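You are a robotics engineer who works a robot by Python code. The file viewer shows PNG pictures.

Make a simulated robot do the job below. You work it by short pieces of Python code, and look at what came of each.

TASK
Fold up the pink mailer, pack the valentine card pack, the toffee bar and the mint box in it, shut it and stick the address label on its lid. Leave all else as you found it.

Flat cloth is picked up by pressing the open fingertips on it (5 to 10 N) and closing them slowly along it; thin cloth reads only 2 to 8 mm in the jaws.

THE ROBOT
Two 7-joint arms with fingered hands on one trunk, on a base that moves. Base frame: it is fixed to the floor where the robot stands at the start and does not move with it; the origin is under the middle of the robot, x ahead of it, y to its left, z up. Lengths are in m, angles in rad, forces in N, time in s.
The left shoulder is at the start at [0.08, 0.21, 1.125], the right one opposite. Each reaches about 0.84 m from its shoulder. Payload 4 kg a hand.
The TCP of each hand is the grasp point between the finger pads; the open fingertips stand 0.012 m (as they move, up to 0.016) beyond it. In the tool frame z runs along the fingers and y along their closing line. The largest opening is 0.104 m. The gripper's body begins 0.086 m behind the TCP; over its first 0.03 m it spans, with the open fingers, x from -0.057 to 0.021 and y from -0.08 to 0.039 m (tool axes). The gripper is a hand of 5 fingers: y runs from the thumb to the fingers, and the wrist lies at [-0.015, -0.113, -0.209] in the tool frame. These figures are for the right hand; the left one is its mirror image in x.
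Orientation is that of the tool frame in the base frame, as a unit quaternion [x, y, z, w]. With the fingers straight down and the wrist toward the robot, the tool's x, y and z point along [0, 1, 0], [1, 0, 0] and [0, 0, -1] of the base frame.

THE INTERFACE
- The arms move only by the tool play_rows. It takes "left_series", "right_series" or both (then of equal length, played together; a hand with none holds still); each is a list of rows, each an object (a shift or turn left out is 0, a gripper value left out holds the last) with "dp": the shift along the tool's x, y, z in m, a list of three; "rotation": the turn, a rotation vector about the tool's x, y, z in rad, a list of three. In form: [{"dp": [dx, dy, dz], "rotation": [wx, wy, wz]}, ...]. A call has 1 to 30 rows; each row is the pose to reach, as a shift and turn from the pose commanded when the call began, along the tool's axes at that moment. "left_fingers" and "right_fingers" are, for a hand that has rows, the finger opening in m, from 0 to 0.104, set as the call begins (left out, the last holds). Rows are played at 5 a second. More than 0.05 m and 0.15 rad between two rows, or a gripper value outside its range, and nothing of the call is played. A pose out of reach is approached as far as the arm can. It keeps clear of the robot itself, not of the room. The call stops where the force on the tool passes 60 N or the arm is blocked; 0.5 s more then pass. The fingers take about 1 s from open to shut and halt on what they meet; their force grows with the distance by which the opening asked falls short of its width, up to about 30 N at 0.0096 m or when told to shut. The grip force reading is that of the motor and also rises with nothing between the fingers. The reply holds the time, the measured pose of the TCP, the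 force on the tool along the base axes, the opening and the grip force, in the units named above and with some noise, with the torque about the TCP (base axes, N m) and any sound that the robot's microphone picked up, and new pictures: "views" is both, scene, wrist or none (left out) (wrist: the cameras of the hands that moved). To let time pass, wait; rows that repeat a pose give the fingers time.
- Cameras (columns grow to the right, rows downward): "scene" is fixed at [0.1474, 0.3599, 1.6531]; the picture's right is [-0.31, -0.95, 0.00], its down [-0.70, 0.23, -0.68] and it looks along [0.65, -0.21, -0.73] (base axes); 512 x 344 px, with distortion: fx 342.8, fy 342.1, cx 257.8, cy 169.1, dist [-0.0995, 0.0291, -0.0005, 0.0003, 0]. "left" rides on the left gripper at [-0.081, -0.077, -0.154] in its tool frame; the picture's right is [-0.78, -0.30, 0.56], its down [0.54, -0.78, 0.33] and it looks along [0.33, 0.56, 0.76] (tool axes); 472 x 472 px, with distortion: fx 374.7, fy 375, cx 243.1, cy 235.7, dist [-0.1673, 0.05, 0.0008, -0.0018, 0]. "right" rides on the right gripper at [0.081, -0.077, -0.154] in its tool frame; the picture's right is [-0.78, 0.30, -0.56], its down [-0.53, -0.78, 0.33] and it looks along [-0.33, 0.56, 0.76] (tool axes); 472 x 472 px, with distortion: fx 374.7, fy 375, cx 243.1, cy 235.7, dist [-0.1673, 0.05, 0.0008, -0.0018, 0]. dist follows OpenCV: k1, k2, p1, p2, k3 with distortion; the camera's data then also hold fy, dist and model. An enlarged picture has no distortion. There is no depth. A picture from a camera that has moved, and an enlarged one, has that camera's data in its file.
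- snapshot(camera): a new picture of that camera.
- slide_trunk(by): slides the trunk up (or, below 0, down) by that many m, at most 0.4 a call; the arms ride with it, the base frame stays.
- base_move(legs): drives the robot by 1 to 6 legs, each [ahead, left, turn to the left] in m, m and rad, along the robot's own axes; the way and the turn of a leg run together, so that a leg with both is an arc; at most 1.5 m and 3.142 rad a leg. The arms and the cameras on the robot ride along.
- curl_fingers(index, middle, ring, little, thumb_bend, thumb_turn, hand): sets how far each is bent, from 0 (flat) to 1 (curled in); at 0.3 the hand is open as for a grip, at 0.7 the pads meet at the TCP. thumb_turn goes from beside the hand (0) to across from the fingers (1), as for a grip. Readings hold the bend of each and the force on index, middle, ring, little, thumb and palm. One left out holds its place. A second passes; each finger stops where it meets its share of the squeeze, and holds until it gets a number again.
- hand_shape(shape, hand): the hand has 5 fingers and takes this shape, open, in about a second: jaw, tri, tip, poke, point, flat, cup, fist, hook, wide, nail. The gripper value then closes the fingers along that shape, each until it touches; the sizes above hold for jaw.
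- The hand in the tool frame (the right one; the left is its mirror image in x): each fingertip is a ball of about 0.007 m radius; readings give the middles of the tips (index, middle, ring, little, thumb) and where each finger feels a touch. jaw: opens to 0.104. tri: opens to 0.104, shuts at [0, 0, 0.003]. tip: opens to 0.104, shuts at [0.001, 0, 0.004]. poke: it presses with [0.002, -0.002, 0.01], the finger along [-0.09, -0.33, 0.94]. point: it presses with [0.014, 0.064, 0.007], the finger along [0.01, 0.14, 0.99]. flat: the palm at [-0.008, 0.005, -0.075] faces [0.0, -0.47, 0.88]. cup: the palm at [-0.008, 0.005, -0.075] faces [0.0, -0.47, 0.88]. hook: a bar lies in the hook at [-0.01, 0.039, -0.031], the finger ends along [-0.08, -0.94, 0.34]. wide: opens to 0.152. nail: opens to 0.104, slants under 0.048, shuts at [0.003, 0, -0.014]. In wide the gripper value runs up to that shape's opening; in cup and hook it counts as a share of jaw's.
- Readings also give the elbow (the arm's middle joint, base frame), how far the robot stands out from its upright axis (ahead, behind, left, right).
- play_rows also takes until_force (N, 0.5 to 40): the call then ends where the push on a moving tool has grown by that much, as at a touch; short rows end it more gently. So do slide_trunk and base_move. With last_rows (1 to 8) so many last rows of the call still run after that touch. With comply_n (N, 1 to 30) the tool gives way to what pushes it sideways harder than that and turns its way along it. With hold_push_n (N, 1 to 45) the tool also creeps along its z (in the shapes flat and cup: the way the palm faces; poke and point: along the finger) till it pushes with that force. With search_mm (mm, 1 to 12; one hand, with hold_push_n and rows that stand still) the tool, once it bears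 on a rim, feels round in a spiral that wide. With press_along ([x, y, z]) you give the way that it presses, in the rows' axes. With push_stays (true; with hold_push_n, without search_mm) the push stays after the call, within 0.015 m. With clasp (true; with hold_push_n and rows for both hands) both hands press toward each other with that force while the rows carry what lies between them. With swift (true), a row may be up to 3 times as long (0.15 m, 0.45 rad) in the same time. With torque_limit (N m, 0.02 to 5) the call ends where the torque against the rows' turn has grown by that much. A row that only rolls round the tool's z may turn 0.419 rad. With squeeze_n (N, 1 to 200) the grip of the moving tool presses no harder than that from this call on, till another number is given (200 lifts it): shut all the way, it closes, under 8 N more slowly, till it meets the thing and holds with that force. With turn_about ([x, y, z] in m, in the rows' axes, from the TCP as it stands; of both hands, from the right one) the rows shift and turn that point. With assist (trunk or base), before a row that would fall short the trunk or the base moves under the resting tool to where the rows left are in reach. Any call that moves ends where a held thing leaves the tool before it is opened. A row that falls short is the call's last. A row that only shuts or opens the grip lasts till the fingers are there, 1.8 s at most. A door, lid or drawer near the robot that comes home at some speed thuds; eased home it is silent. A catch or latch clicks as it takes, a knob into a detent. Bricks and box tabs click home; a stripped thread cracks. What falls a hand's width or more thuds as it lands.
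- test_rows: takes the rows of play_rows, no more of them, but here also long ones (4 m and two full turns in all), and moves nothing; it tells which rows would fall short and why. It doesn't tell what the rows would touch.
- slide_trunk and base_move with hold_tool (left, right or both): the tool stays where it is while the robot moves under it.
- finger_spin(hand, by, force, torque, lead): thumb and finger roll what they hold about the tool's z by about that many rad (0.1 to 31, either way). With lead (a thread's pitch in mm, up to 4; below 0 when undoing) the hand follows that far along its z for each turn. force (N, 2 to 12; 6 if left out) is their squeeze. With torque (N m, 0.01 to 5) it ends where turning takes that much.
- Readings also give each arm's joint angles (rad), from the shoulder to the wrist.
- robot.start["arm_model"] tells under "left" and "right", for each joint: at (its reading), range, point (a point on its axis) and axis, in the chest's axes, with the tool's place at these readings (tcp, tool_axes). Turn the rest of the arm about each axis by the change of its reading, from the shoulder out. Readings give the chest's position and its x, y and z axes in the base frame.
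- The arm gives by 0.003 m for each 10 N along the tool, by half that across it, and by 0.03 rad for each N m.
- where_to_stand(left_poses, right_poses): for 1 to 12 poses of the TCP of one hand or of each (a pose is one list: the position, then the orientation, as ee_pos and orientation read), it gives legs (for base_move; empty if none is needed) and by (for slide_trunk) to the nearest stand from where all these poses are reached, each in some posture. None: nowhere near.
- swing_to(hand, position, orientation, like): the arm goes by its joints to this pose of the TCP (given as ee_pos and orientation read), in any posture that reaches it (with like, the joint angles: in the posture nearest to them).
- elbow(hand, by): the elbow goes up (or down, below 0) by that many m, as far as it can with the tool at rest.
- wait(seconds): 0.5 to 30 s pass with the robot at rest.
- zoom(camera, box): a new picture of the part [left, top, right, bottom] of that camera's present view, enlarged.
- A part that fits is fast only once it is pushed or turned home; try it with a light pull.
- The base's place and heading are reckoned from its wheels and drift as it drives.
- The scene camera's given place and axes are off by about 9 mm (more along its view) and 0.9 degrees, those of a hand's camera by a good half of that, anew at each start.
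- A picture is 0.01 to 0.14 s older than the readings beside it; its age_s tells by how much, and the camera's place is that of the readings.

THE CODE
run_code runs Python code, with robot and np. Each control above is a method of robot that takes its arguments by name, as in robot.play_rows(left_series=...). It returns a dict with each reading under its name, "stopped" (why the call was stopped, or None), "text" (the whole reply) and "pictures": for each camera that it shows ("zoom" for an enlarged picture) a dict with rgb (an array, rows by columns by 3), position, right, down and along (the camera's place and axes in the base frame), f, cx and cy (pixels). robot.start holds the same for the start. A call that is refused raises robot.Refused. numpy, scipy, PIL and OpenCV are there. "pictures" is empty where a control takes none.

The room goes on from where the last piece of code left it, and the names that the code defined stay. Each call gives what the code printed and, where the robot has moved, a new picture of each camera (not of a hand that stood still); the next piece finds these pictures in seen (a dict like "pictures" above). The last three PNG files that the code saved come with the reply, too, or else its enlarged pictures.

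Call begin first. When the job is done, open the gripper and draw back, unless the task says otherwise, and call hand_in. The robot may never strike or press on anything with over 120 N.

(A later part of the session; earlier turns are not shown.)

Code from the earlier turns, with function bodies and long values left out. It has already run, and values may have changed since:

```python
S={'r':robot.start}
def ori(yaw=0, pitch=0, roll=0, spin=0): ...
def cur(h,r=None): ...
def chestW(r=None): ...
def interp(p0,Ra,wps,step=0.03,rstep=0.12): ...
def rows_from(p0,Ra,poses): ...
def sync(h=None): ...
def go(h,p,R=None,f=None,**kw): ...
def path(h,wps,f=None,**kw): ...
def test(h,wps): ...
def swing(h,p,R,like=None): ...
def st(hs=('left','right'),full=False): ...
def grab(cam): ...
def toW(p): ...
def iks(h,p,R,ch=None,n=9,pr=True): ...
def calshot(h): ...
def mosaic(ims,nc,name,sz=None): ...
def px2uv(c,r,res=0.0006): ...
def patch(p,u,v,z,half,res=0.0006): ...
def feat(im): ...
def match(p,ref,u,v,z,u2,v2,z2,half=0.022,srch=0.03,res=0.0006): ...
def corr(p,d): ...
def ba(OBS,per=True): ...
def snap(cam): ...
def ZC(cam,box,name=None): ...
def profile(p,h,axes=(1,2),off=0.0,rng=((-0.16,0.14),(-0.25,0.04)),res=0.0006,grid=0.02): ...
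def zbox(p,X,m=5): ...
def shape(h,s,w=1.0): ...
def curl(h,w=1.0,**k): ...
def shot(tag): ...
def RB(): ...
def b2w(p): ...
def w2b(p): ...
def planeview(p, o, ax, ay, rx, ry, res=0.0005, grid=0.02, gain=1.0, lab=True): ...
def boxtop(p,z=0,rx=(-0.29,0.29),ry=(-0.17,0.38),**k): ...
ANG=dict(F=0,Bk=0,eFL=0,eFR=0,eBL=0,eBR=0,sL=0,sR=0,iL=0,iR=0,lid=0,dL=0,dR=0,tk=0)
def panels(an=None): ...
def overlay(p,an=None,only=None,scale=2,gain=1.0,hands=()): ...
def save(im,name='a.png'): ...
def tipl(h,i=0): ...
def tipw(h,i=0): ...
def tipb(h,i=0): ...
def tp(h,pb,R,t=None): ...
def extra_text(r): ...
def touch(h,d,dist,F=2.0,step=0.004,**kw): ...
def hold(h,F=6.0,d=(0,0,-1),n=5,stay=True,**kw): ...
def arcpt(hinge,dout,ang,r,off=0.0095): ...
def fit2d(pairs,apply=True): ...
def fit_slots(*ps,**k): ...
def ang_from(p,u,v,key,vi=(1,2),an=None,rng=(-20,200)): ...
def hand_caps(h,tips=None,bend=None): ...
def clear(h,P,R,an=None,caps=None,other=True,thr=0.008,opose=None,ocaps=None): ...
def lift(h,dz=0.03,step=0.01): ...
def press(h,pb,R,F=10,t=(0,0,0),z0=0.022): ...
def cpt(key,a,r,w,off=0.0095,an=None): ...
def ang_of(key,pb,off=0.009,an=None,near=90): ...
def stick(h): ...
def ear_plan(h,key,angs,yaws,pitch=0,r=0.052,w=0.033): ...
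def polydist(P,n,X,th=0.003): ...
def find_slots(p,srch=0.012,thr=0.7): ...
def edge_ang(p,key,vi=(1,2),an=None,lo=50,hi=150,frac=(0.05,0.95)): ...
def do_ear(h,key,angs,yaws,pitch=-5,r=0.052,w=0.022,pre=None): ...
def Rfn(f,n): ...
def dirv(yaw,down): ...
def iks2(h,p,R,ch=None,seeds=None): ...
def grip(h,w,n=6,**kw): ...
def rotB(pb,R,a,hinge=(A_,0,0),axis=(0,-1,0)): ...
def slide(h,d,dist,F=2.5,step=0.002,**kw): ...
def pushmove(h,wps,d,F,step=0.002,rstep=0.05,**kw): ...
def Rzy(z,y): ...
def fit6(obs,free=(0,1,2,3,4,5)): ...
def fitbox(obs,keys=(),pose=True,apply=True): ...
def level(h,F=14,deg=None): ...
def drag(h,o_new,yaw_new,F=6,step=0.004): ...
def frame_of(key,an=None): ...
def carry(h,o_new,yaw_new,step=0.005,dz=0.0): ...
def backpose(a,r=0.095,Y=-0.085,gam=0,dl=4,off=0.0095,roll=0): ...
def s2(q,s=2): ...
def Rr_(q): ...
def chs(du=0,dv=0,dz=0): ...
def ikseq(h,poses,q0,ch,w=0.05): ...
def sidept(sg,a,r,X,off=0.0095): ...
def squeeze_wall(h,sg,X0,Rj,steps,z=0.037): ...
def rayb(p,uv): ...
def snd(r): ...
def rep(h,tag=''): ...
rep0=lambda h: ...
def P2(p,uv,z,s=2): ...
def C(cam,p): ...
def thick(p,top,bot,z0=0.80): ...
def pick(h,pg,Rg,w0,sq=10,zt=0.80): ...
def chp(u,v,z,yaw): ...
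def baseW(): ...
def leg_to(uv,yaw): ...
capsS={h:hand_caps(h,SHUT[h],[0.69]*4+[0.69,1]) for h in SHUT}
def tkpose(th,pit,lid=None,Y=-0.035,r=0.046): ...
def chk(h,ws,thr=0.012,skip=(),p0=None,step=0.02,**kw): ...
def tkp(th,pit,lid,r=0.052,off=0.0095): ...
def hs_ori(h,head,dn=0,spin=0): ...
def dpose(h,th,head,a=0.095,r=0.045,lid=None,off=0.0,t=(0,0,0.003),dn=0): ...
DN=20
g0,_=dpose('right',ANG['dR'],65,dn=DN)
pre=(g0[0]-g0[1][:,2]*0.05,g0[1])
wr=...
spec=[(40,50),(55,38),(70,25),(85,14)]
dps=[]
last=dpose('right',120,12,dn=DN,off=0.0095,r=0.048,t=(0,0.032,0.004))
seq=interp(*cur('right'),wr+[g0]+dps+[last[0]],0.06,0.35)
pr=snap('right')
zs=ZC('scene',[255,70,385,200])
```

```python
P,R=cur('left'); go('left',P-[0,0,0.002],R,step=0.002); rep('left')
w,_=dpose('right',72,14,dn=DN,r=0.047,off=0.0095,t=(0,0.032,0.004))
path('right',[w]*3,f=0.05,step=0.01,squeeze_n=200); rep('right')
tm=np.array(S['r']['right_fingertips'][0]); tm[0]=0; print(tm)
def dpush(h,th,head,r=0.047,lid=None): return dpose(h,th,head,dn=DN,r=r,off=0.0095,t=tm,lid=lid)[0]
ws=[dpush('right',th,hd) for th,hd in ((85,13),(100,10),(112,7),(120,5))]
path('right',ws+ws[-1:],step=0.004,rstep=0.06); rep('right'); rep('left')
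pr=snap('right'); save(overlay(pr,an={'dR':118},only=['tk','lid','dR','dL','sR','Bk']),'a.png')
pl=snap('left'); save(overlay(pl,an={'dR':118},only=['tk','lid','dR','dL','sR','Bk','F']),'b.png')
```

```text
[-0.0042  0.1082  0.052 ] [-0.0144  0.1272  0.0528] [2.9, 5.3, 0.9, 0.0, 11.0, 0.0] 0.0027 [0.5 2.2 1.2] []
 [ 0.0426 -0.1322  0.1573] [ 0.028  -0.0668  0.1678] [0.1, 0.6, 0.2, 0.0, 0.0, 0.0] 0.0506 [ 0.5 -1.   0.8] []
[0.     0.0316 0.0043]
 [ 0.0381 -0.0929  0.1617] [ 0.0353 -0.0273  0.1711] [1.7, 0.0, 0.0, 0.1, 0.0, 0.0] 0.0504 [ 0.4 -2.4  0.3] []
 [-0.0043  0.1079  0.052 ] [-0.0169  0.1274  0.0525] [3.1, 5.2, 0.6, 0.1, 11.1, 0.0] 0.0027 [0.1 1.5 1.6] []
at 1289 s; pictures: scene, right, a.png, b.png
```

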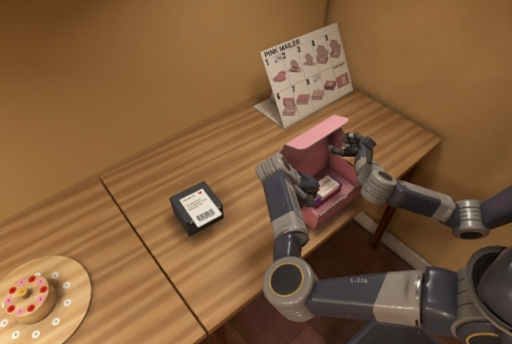

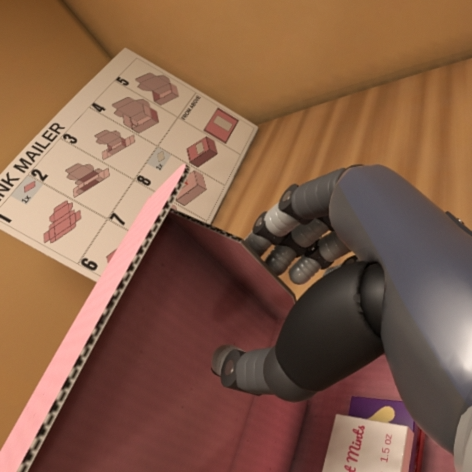

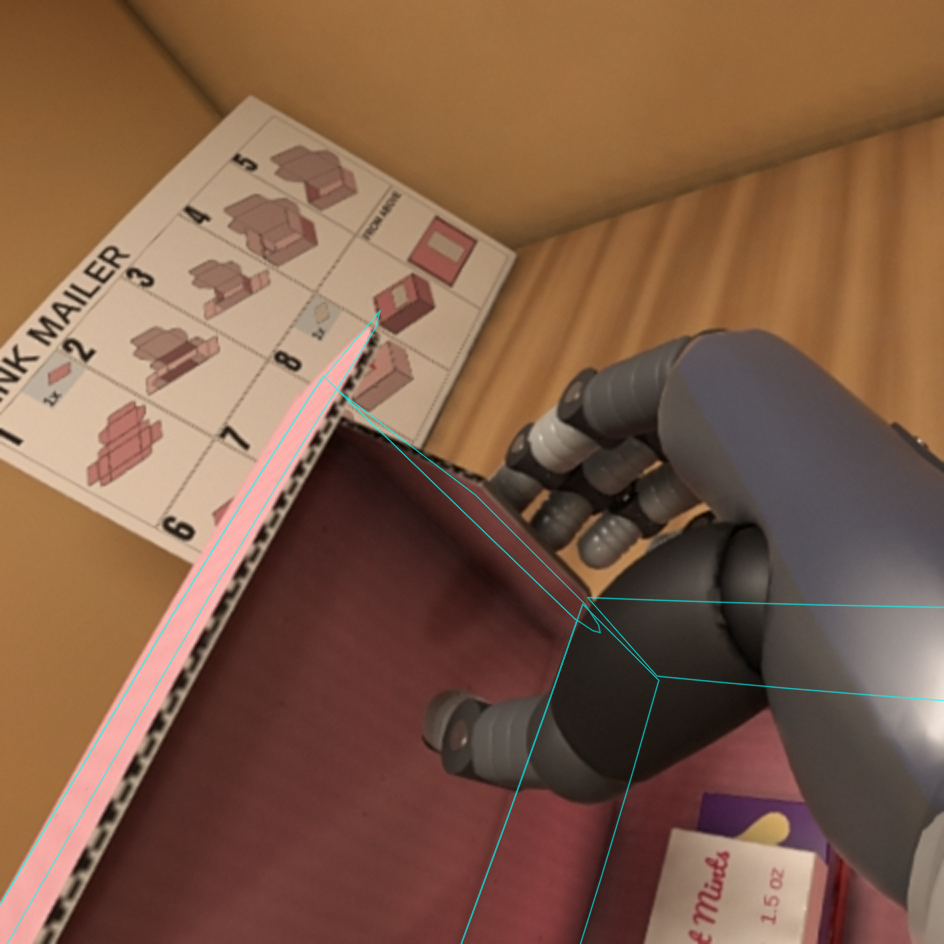

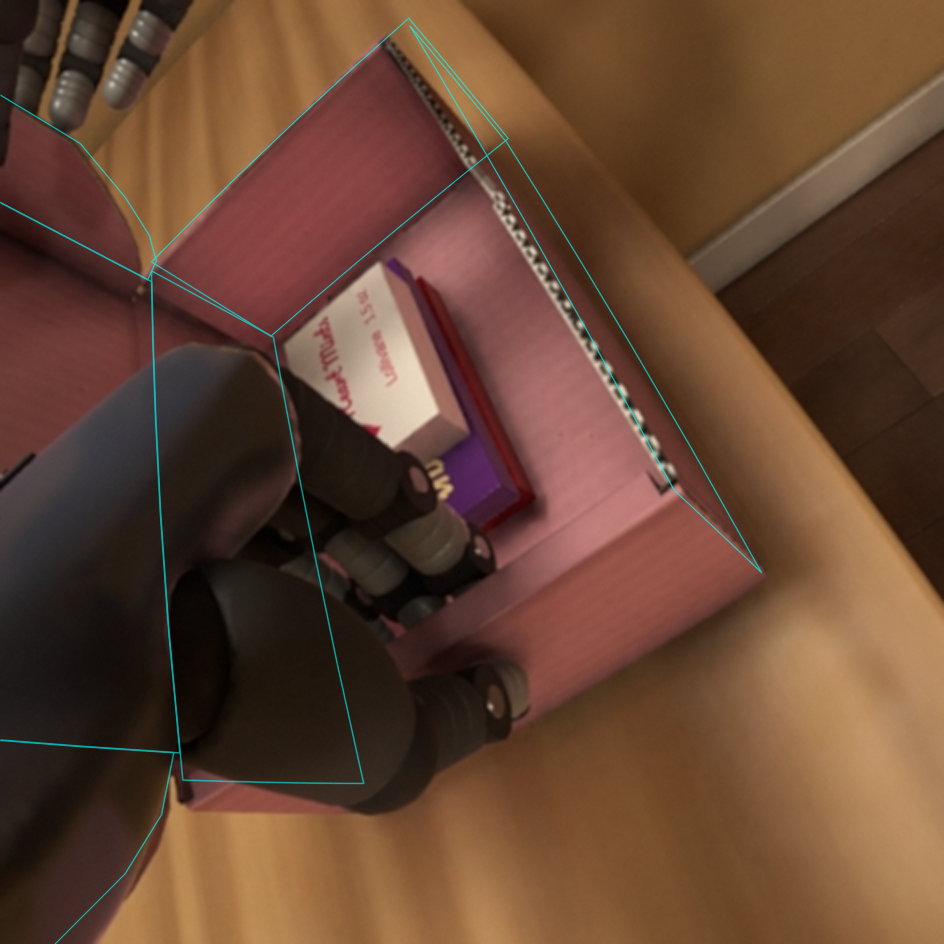

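```python
ws=[dpush('right',th,hd) for th,hd in ((100,10),(80,12),(62,12))]
path('right',ws,step=0.008); rep('right')
r=hold('left',7,n=6); rep('left')
ANG['dR']=76
pl=snap('left'); pr=snap('right')
save(overlay(pl,only=['tk','lid','dR','dL','sR','Bk','F','sL']),'a.png'); save(overlay(pr,only=['tk','lid','dR','dL','sR','Bk']),'b.png')
```

```text
[ 0.047  -0.139   0.1589] [ 0.0358 -0.0745  0.1693] [0.0, 0.1, 0.1, 0.0, 0.0, 0.0] 0.0508 [-0.  -0.4 -0.5] []
None 
 [-0.0042  0.1079  0.0515] [-0.0168  0.1274  0.052 ] [3.9, 5.9, 0.8, 0.1, 11.5, 0.0] 0.0031 [0.2 0.6 5.6] []
at 1293 s; pictures: scene, right, a.png, b.png
```

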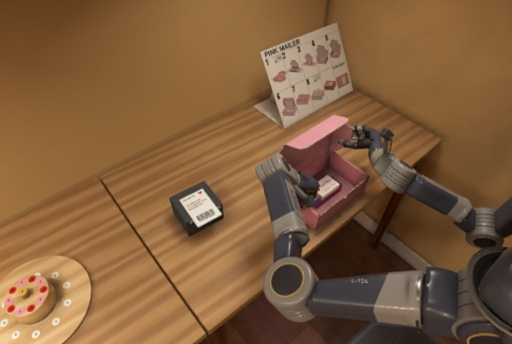

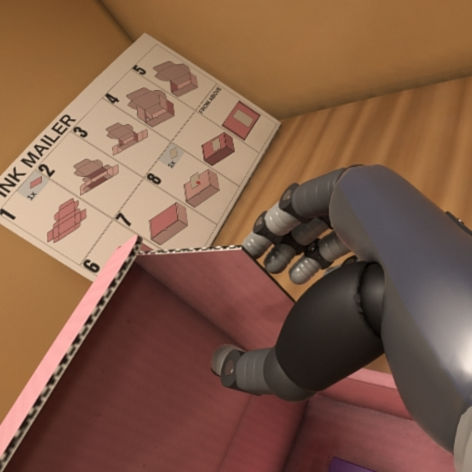

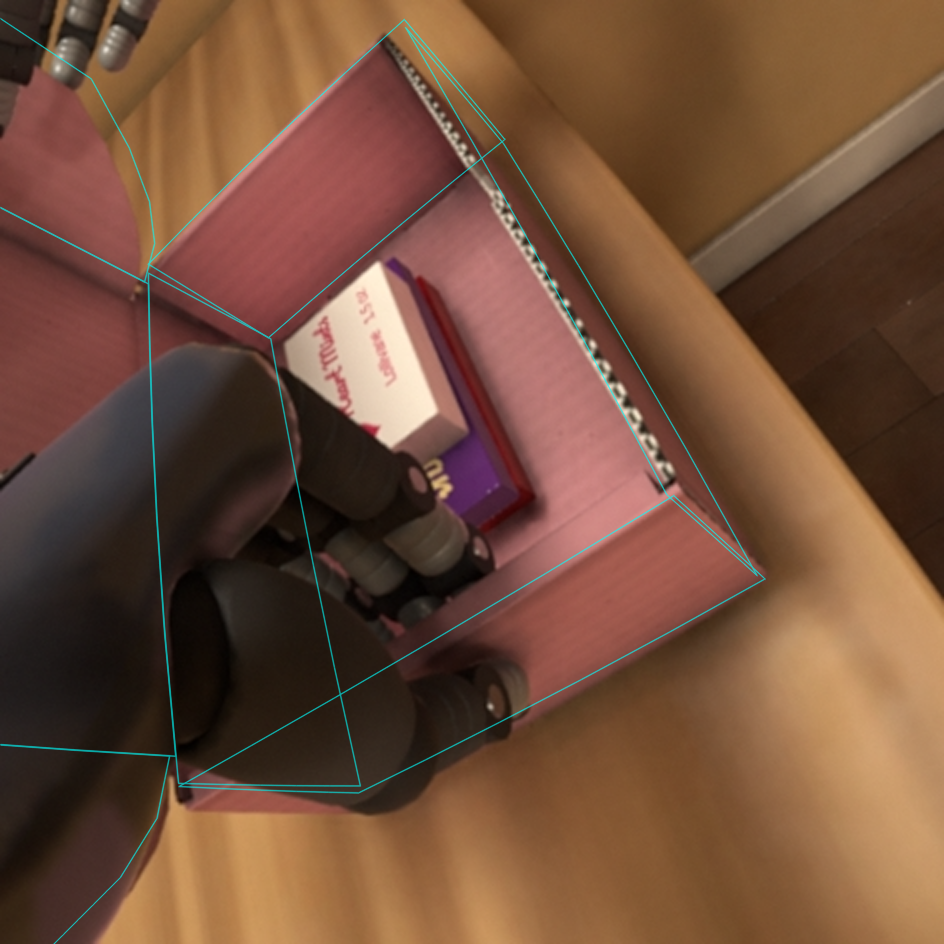

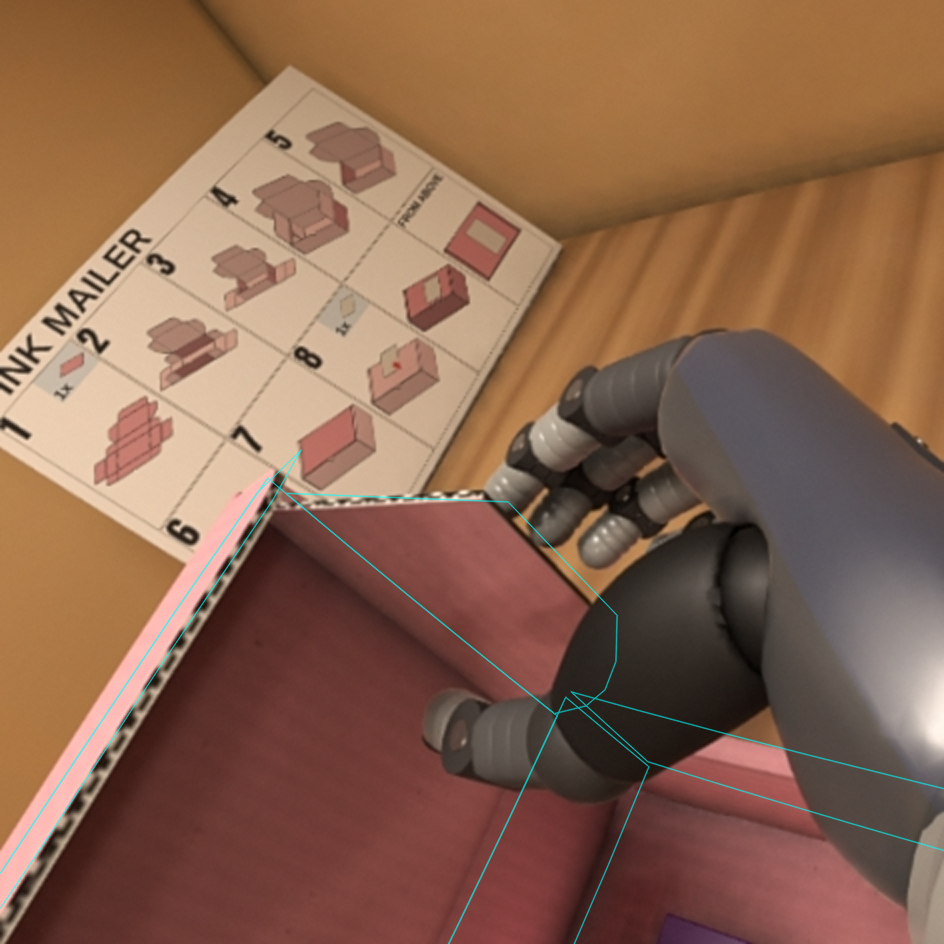

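```python
fitbox([(pl,(389,40),2,('F',2)),(pl,(673,484),2,('F',1)),(pl,(764,571),2,('sL',3)),(pl,(140,293),2,('lid',3)),(pl,(36,68),2,('dR',4)),(pr,(486,494),2,('dR',5)),(pr,(270,508),2,('dR',6))],keys=('dR','lid'))
ws=[dpush('right',th,hd,r=0.045) for th,hd in ((66,12),(85,12),(100,10),(112,7),(122,5))]
path('right',ws+ws[-1:],step=0.004,rstep=0.06); rep('right'); rep('left')
pr=snap('right'); save(overlay(pr,an={'dR':120},only=['tk','lid','dR','dL','sR','Bk']),'a.png')
pl=snap('left'); save(overlay(pl,an={'dR':120},only=['tk','lid','dR','dL','sR','Bk','F']),'b.png')
```

```text
o [ 0.6716 -0.2994  0.8015] yaw 2.5 {'dR': 72.1, 'lid': -0.7} res [ 1.9 -1.8 -1.2  0.   1.9 -0.1  0.1  2.1 21.1 11.3  0.1 -0.2 -2.4 -1.8]
 [ 0.0409 -0.0929  0.1614] [ 0.0367 -0.0261  0.1715] [2.0, 0.0, 0.0, 0.0, 0.0, 0.0] 0.0515 [-0.  -2.7  0.3] []
 [-0.0008  0.1078  0.0492] [-0.0128  0.1277  0.0497] [3.2, 6.3, 0.2, 0.0, 11.5, 0.0] 0.0035 [-1.2  1.1  6.8] []
at 1297 s; pictures: scene, right, a.png, b.png
```

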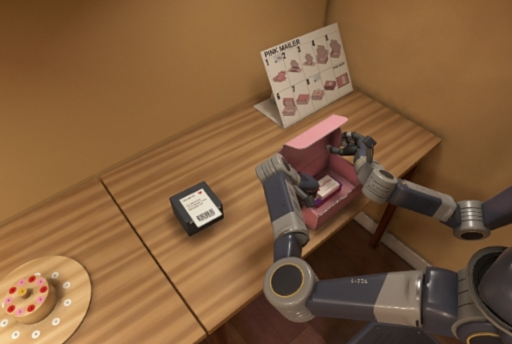

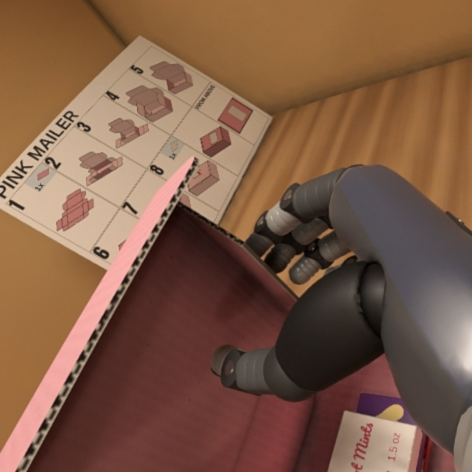

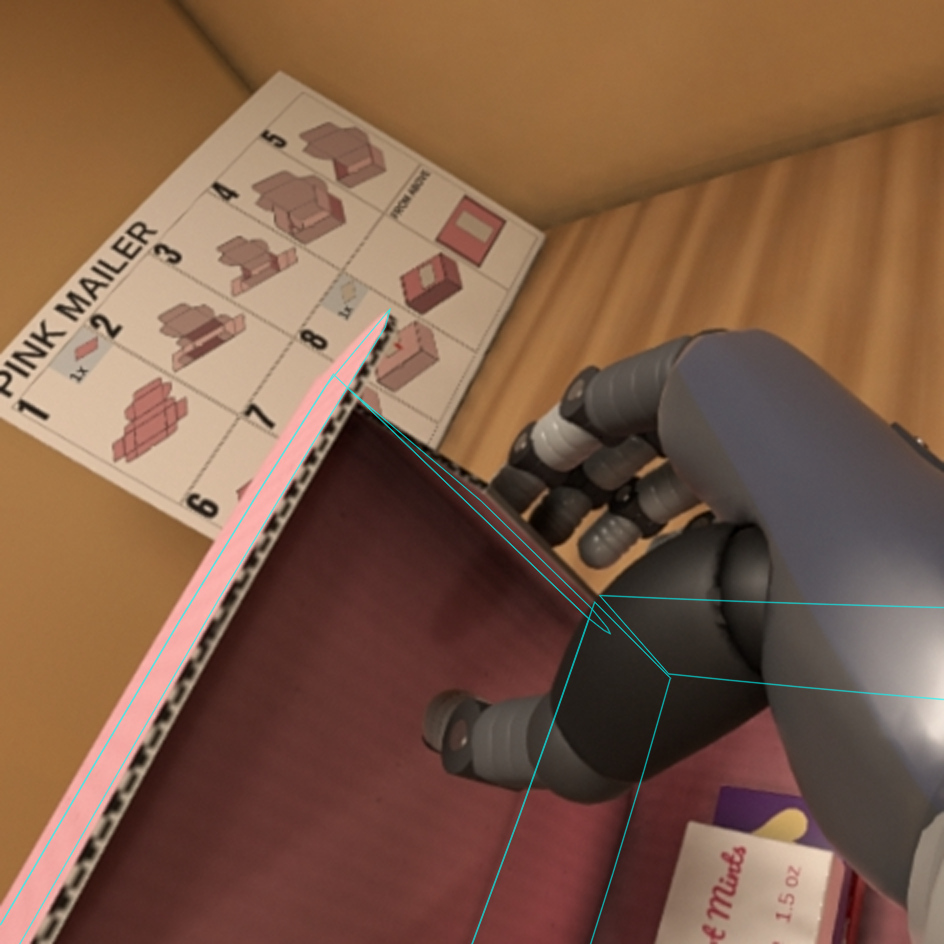

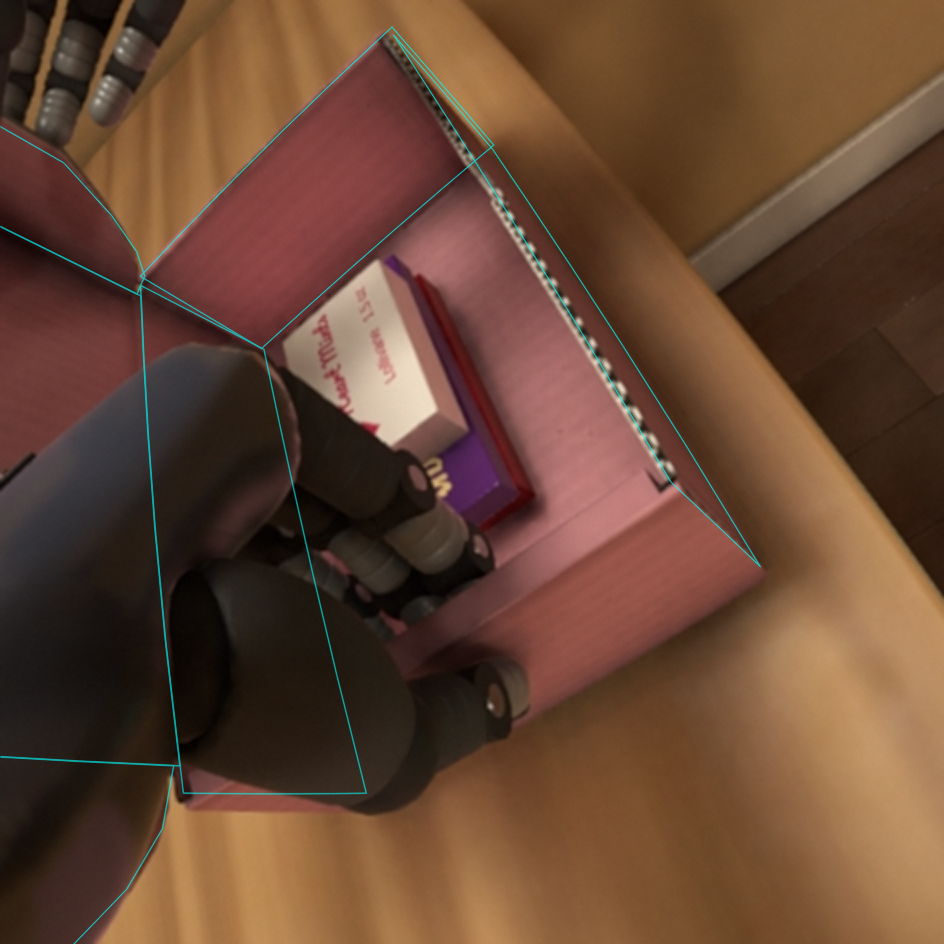

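```python
ws=[dpush('right',th,hd,r=0.045) for th,hd in ((105,8),(85,10),(72,10))]
path('right',ws,step=0.008); rep('right')
ANG['dR']=84
pl=snap('left'); pr=snap('right')
save(overlay(pl,only=['tk','lid','dR','dL','sR','Bk','F','sL']),'a.png'); save(overlay(pr,only=['tk','lid','dR','dL','sR','Bk']),'b.png')
```

```text
[ 0.0443 -0.1313  0.1578] [ 0.035  -0.065   0.1678] [0.1, 0.0, 0.0, 0.0, 0.0, 0.0] 0.0509 [-0.7  0.6  0.7] []
at 1299 s; pictures: scene, right, a.png, b.png
```

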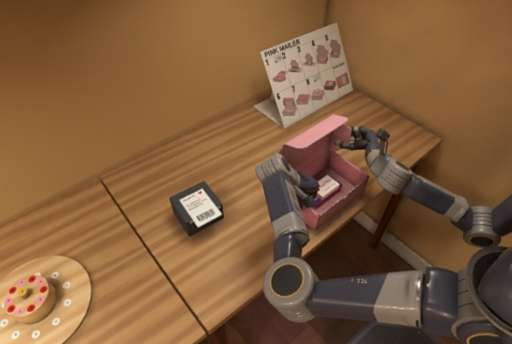

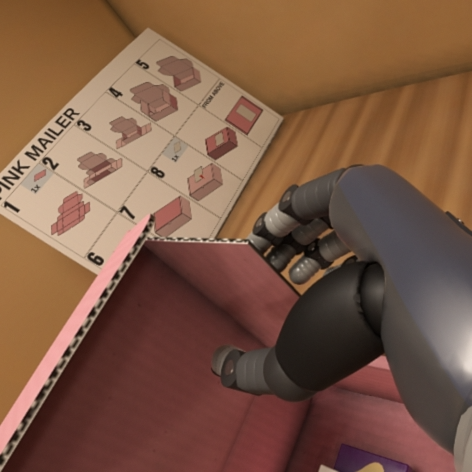

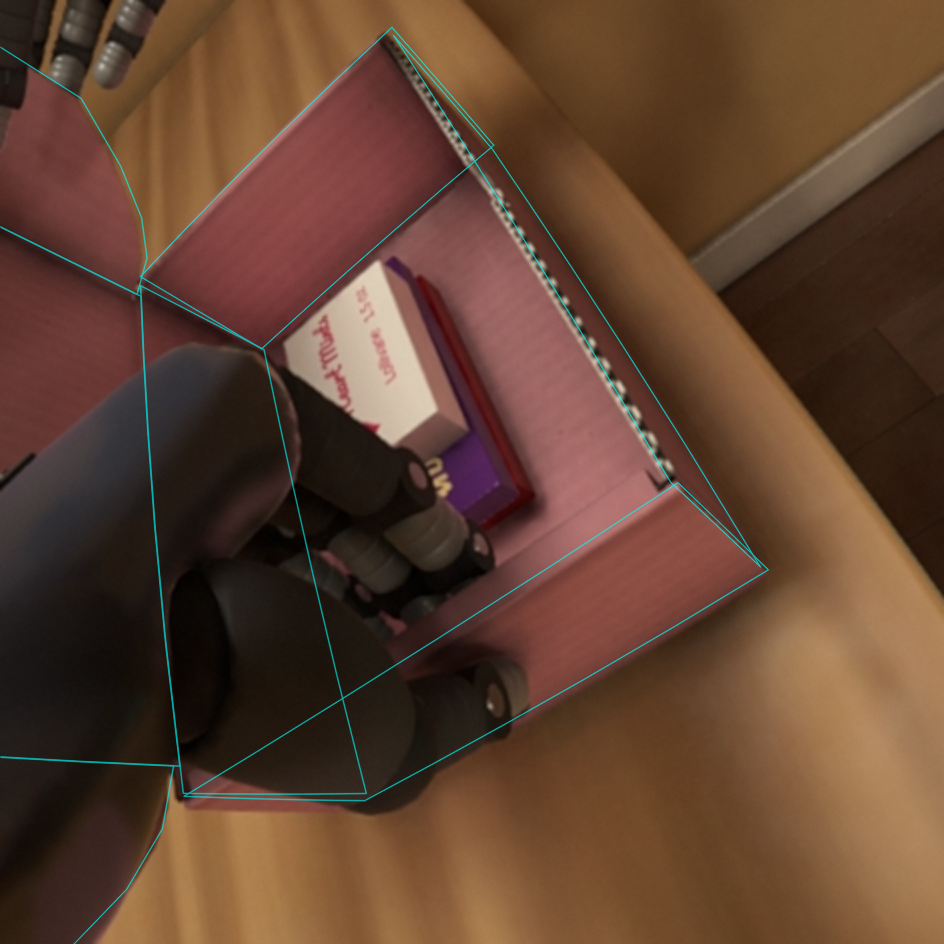

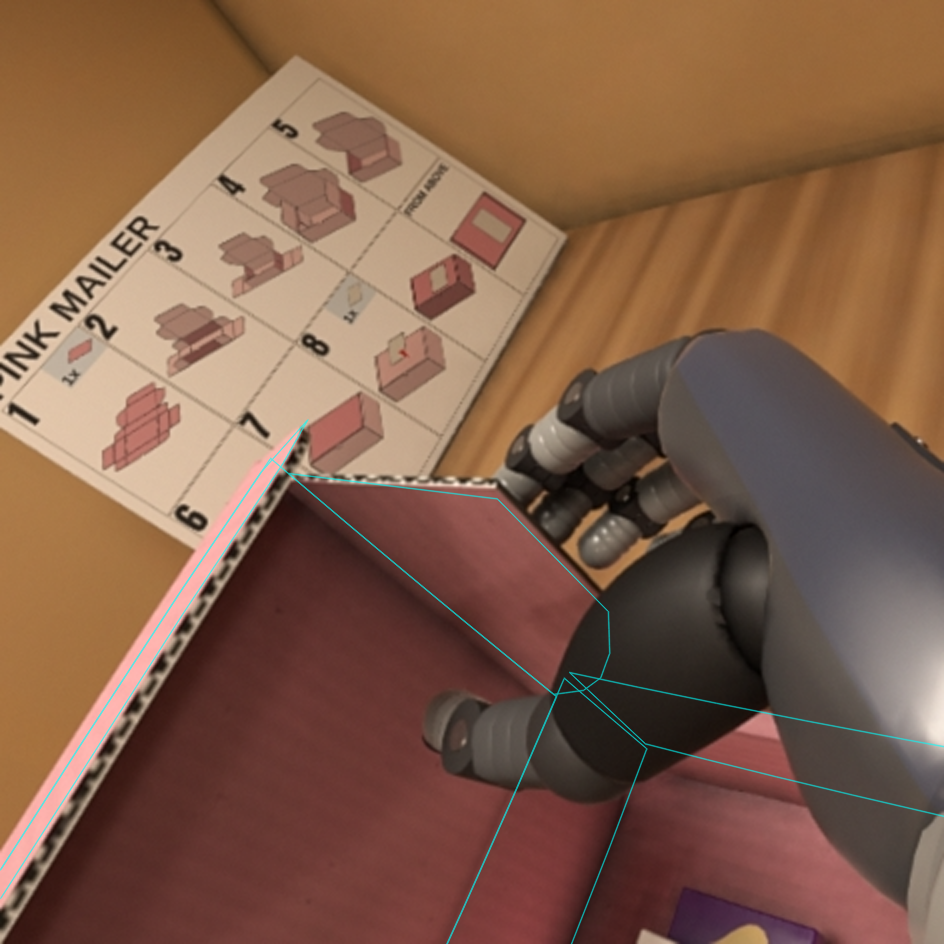

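```python
ws=[dpush('right',th,hd,r=0.045) for th,hd in ((85,10),(100,10),(112,7),(122,5),(133,3))]
print(test('right',ws))
path('right',ws+ws[-1:],step=0.004,rstep=0.06); rep('right')
ws=[dpush('right',th,hd,r=0.045) for th,hd in ((120,5),(100,8),(85,10),(74,10))]
path('right',ws,step=0.008); rep('right')
ANG['dR']=90
pl=snap('left'); pr=snap('right')
save(overlay(pl,only=['tk','lid','dR','dL','sR','Bk','F','sL']),'a.png'); save(overlay(pr,only=['tk','lid','dR','dL','sR','Bk']),'b.png')
```

```text
every row is in reach
right fingertips at the last pose, as now bent (base frame): [[0.812, -0.109, 0.976], [0.807, -0.113, 0.96], [0.799, -0.117, 0.945], [0.785, -0.126, 0.935], [0.78, -0.052, 0.971]]
 [ 0.0428 -0.0856  0.1604] [ 0.0409 -0.0187  0.1701] [2.1, 0.1, 0.0, 0.0, 0.0, 0.1] 0.0516 [-0.3 -2.1 -0.7] []
 [ 0.0441 -0.13    0.1579] [ 0.0348 -0.0638  0.1683] [0.0, 0.0, 0.0, 0.0, 0.0, 0.0] 0.0508 [ 0.3 -0.5 -0.6] []
at 1304 s; pictures: scene, a.png, b.png
```

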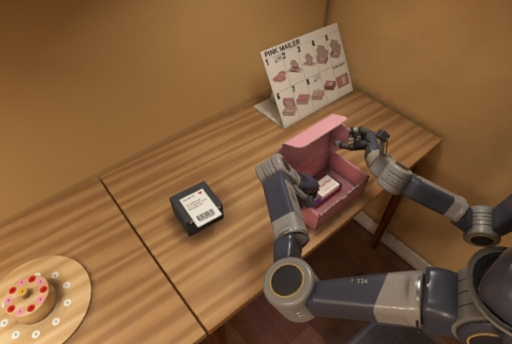

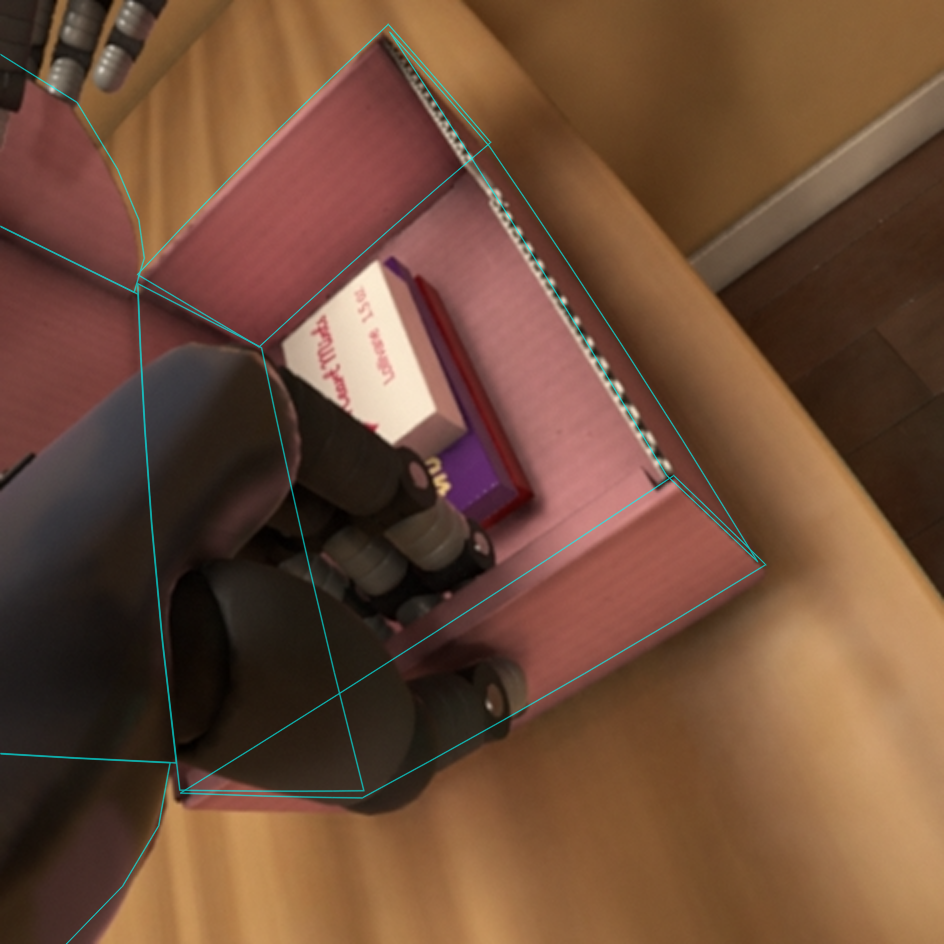

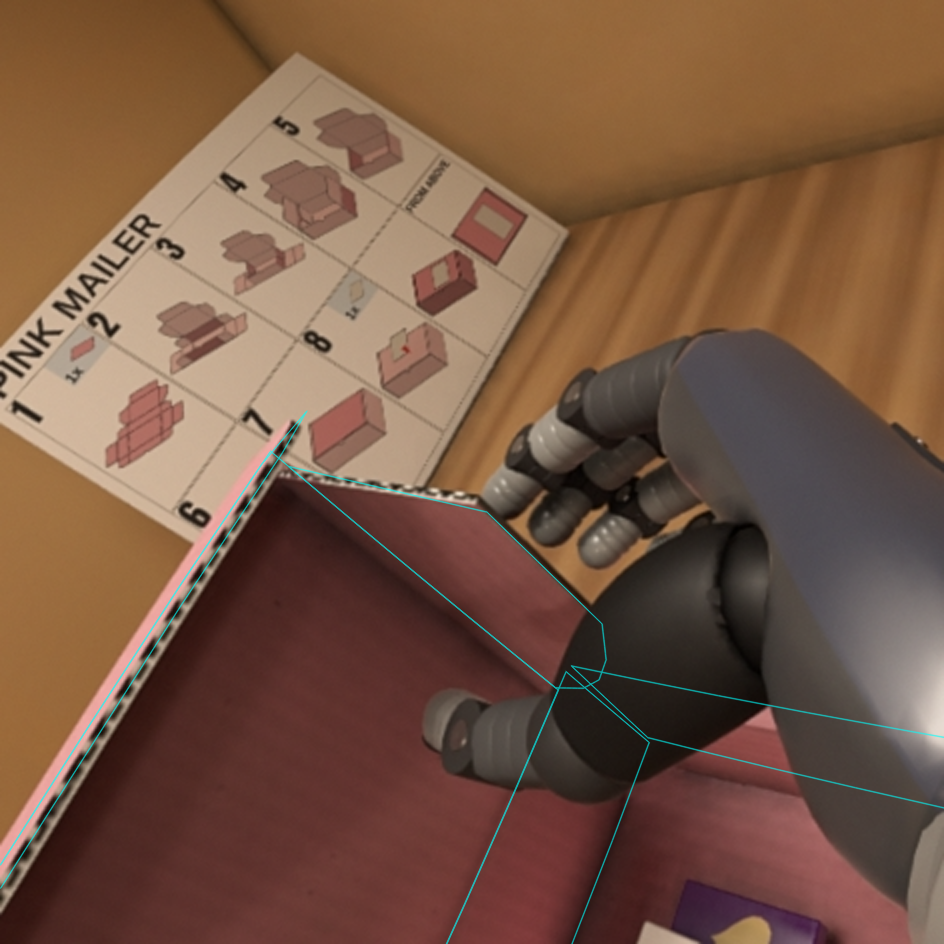

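```python
P,R=cur('right'); go('right',P-R[:,2]*0.06,R,step=0.012)
P,R=cur('right'); cam=w2b(P+R@np.array([0.081,-0.077,-0.154])); print(cam)
go('right',P+RB()@np.array([0,-0.1085-cam[1],0]),R,step=0.015); st('right',True)
pr=snap('right'); print(w2b(pr['position']))
save(overlay(pr,only=['dR','iR','lid']),'a.png')
z=ZC('right',[90,240,330,472],'b.png')
```

```text
[-0.1444 -0.0526  0.3202]
right p [ 0.6657 -0.4624  0.992 ] z [ 0.92  0.21 -0.34] y [ 0.22 -0.98 -0.01] F [0.5 0.1 0.1] w 0.0508 ff [0.0, 0.0, 0.0, 0.0, 0.1, 0.0]
   j [0.056, 0.148, -0.459, 1.918, -0.885, -1.148, 2.218] elbow [ 0.2094 -0.5065  0.8947] bend [0.51, 0.5, 0.5, 0.51, 0.5, 1.0]
[-0.147  -0.1012  0.327 ]
at 1308 s; pictures: scene, right, a.png, b.png
```

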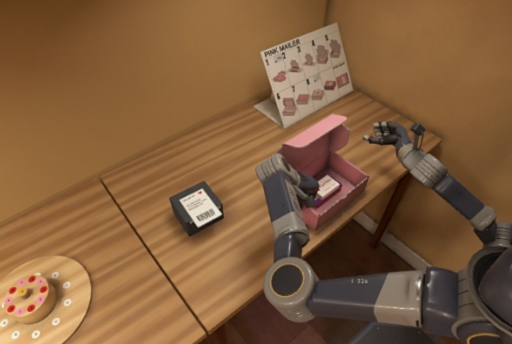

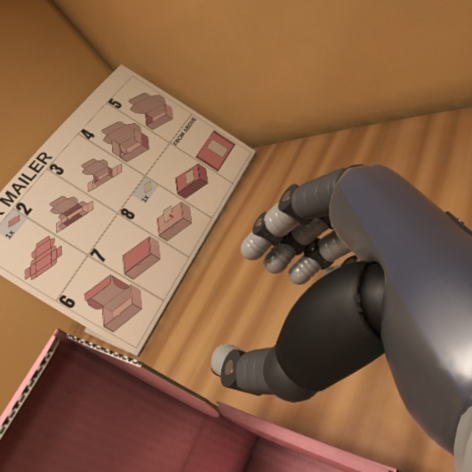

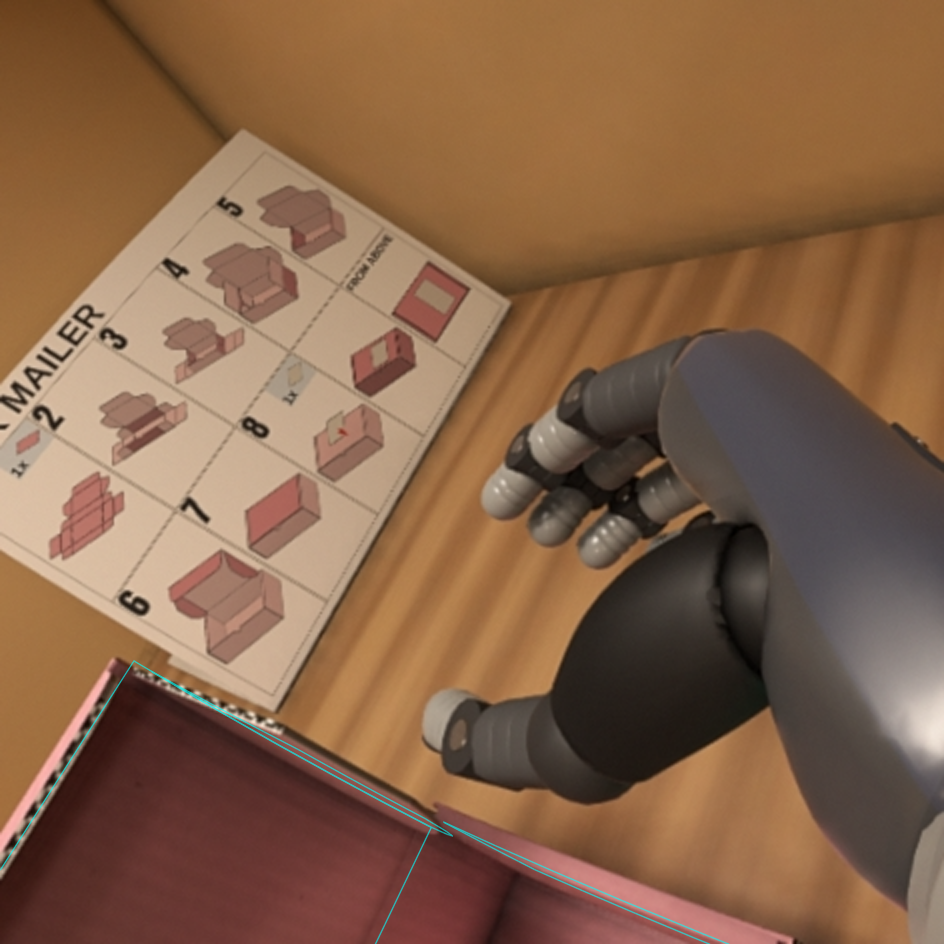

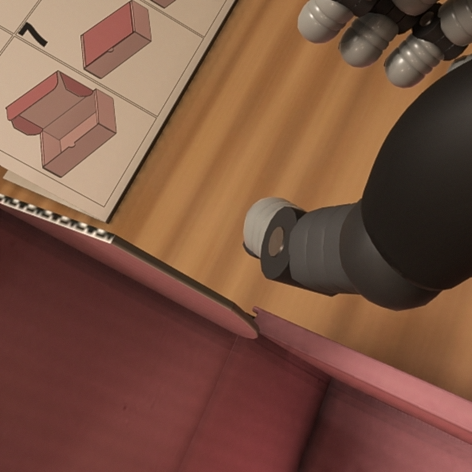

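```python
def flap_angle(p,key,cre,edge,a_edge=0.119):
    """cre: two pixels on the inner crease line; edge: pixel of the free edge's upper inner corner"""
    sg=1 if key=='dL' else -1
    P,n=panels({key:90})[key]; out=[]
    c,_=rayb(p,edge)
    def yat(uv,X):
        c,d=rayb(p,uv); t=(X-c[0])/d[0]; return c+t*d
    Xc=(P[0][0]+P[-1][0])/2
    ycs=[yat(uv,Xc)[1] for uv in cre]; q=yat(edge,P[5][0])
    return 90-np.degrees(np.arcsin(sg*(q[1]-np.mean(ycs))/0.063)),ycs,q
print(flap_angle(z,'dR',[(20,224),(235,336)],(112,244)))
print('wall inner top edge',[ (lambda c,d:(c+d*(0.0755-c[2])/d[2]).round(4))(*rayb(z,uv)) for uv in [(257,317),(470,428)]])
```

```text
(np.float64(84.45046210324169), [np.float64(-0.1016047694987444), np.float64(-0.1023957947419196)], array([ 0.0268, -0.1081,  0.2017]))
wall inner top edge [array([ 0.0772, -0.1133,  0.0755]), array([-0.0307, -0.1108,  0.0755])]
at 1308 s; pictures: none, as the robot has not moved
```

```python
view=cur('right')
def dust_more(h,dY,view,dX=0.0):
    sg=1 if h=='right' else -1
    w0=dpush(h,74,10,r=0.045); back=(w0[0]-w0[1][:,2]*0.06,w0[1])
    ws=[dpush(h,th,hd,r=0.045) for th,hd in ((85,10),(100,10),(112,7),(122,5),(133,3))]
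    wl_=(ws[-1][0]+RB()@np.array([dX,sg*dY,0]),ws[-1][1])
    path(h,[back,w0],step=0.015)
    path(h,ws+[wl_,wl_],step=0.004,rstep=0.06); rep(h); pk=snap(h)
    path(h,ws[::-1]+[w0],step=0.008); path(h,[back,view],step=0.015)
    return pk
pk=dust_more('right',0.007,view)
save(overlay(pk,an={'dR':122},only=['dR','lid']),'a.png')
z=ZC('right',[0,240,240,472],'b.png')
```

```text
[ 0.0474 -0.0783  0.1567] [ 0.0456 -0.0114  0.1665] [1.8, 0.2, 0.0, 0.0, 0.0, 0.0] 0.0508 [-0.6 -2.2  0.4] []
at 1318 s; pictures: scene, right, a.png, b.png
```

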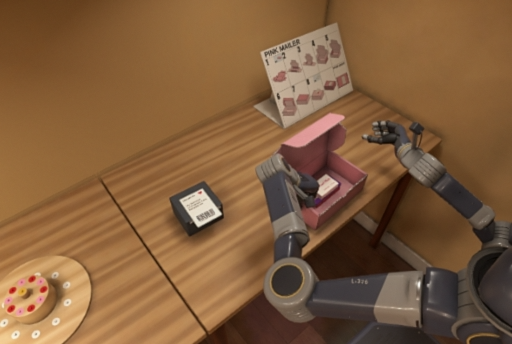

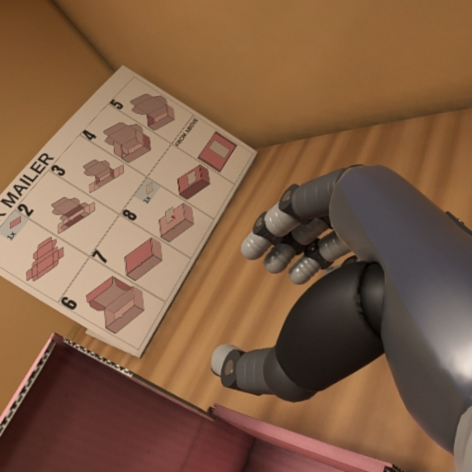

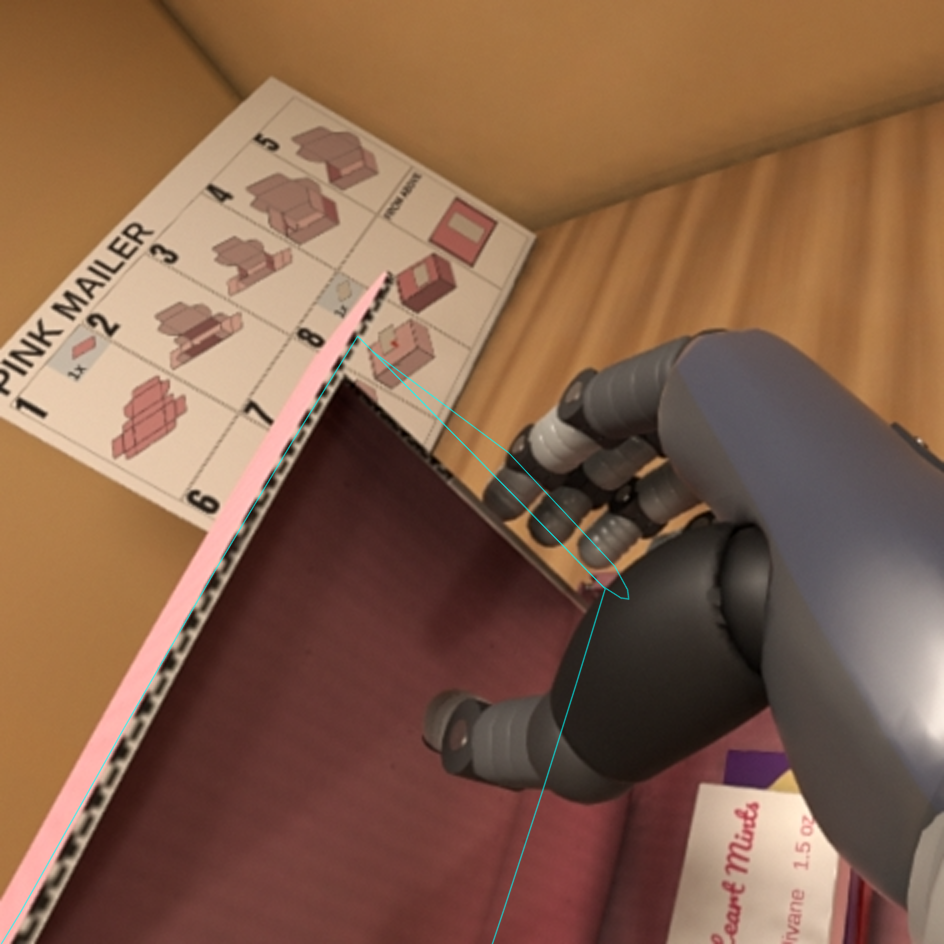

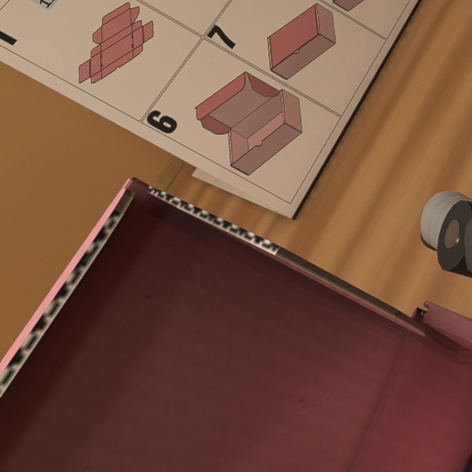

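```python
zR=z
r=grip('left',0.035,n=4,squeeze_n=200); lift('left',0.055,step=0.012)
wl=[([0.61,-0.15,0.975],ori(-70,0))]
wr=[tp('right',[-0.06,-0.19,0.19],hs_ori('right',45,50,20),(0,0,0)),([0.61,-0.46,0.975],ori(70,0))]
chk('left',wl); chk('right',wr); print(test('right',wr))
ikseq('right',interp(*cur('right'),wr,0.06,0.35),S['r']['right_joint angles'],chestW())
path('left',wl,step=0.02); path('right',wr,step=0.02,rstep=0.1,f=0.035)
st(full=True)
pl=snap('left'); pr=snap('right'); save(overlay(pl),'a.png'); save(overlay(pr),'b.png')
```

```text
path clear
   path clear
every row is in reach
right fingertips at the last pose, as now bent (base frame): [[0.724, -0.193, 0.971], [0.741, -0.192, 0.971], [0.758, -0.192, 0.975], [0.773, -0.19, 0.987], [0.73, -0.259, 0.973]]
   [ 0.13  0.21 -0.41  2.03 -0.54 -1.29  1.83] elbow [ 0.23 -0.51  0.89] err 0.000 0.000
   [ 0.21  0.32 -0.35  2.08 -0.24 -1.53  1.54] elbow [ 0.26 -0.52  0.9 ] err 0.000 0.000
   [ 0.27  0.47 -0.29  2.05 -0.02 -1.79  1.34] elbow [ 0.3  -0.53  0.92] err 0.000 0.000
   [ 0.36  0.45 -0.29  2.05  0.17 -1.68  0.99] elbow [ 0.29 -0.54  0.91] err 0.000 0.000
   [ 0.44  0.46 -0.28  2.01  0.38 -1.63  0.64] elbow [ 0.29 -0.55  0.91] err 0.000 0.000
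   [ 0.49  0.51 -0.29  1.93  0.58 -1.63  0.31] elbow [ 0.3  -0.56  0.92] err 0.000 0.000
   [ 0.52  0.58 -0.31  1.83  0.74 -1.67 -0.  ] elbow [ 0.31 -0.58  0.93] err 0.000 0.000
   [ 0.53  0.67 -0.34  1.72  0.88 -1.73 -0.29] elbow [ 0.33 -0.59  0.94] err 0.000 0.000
   [ 0.51  0.76 -0.39  1.61  0.97 -1.8  -0.56] elbow [ 0.35 -0.6   0.96] err 0.000 0.000
   [ 0.49  0.85 -0.45  1.52  1.04 -1.88 -0.81] elbow [ 0.37 -0.6   0.98] err 0.000 0.000
left p [ 0.6102 -0.1486  0.9732] z [-0. -0. -1.] y [ 0.34 -0.94  0.  ] F [-0.3  1.1  0.1] w 0.035 ff [0.0, 0.0, 0.1, 0.0, 0.0, 0.0]
   j [0.853, 1.356, -1.382, 1.553, 1.7, -1.201, -0.6] elbow [0.3579 0.1572 1.1237] bend [0.57, 0.57, 0.57, 0.57, 0.57, 1.0]
right p [ 0.6095 -0.4602  0.9756] z [ 0. -0. -1.] y [ 0.34  0.94 -0.  ] F [-0.2  0.2 -0.1] w 0.033 ff [0.1, 0.0, 0.0, 0.1, 0.0, 0.0]
   j [0.539, 0.859, -0.515, 1.529, 1.084, -1.854, -0.796] elbow [ 0.3632 -0.6154  0.9828] bend [0.56, 0.56, 0.56, 0.56, 0.57, 1.0]
at 1330 s; pictures: scene, right, left, a.png, b.png
```

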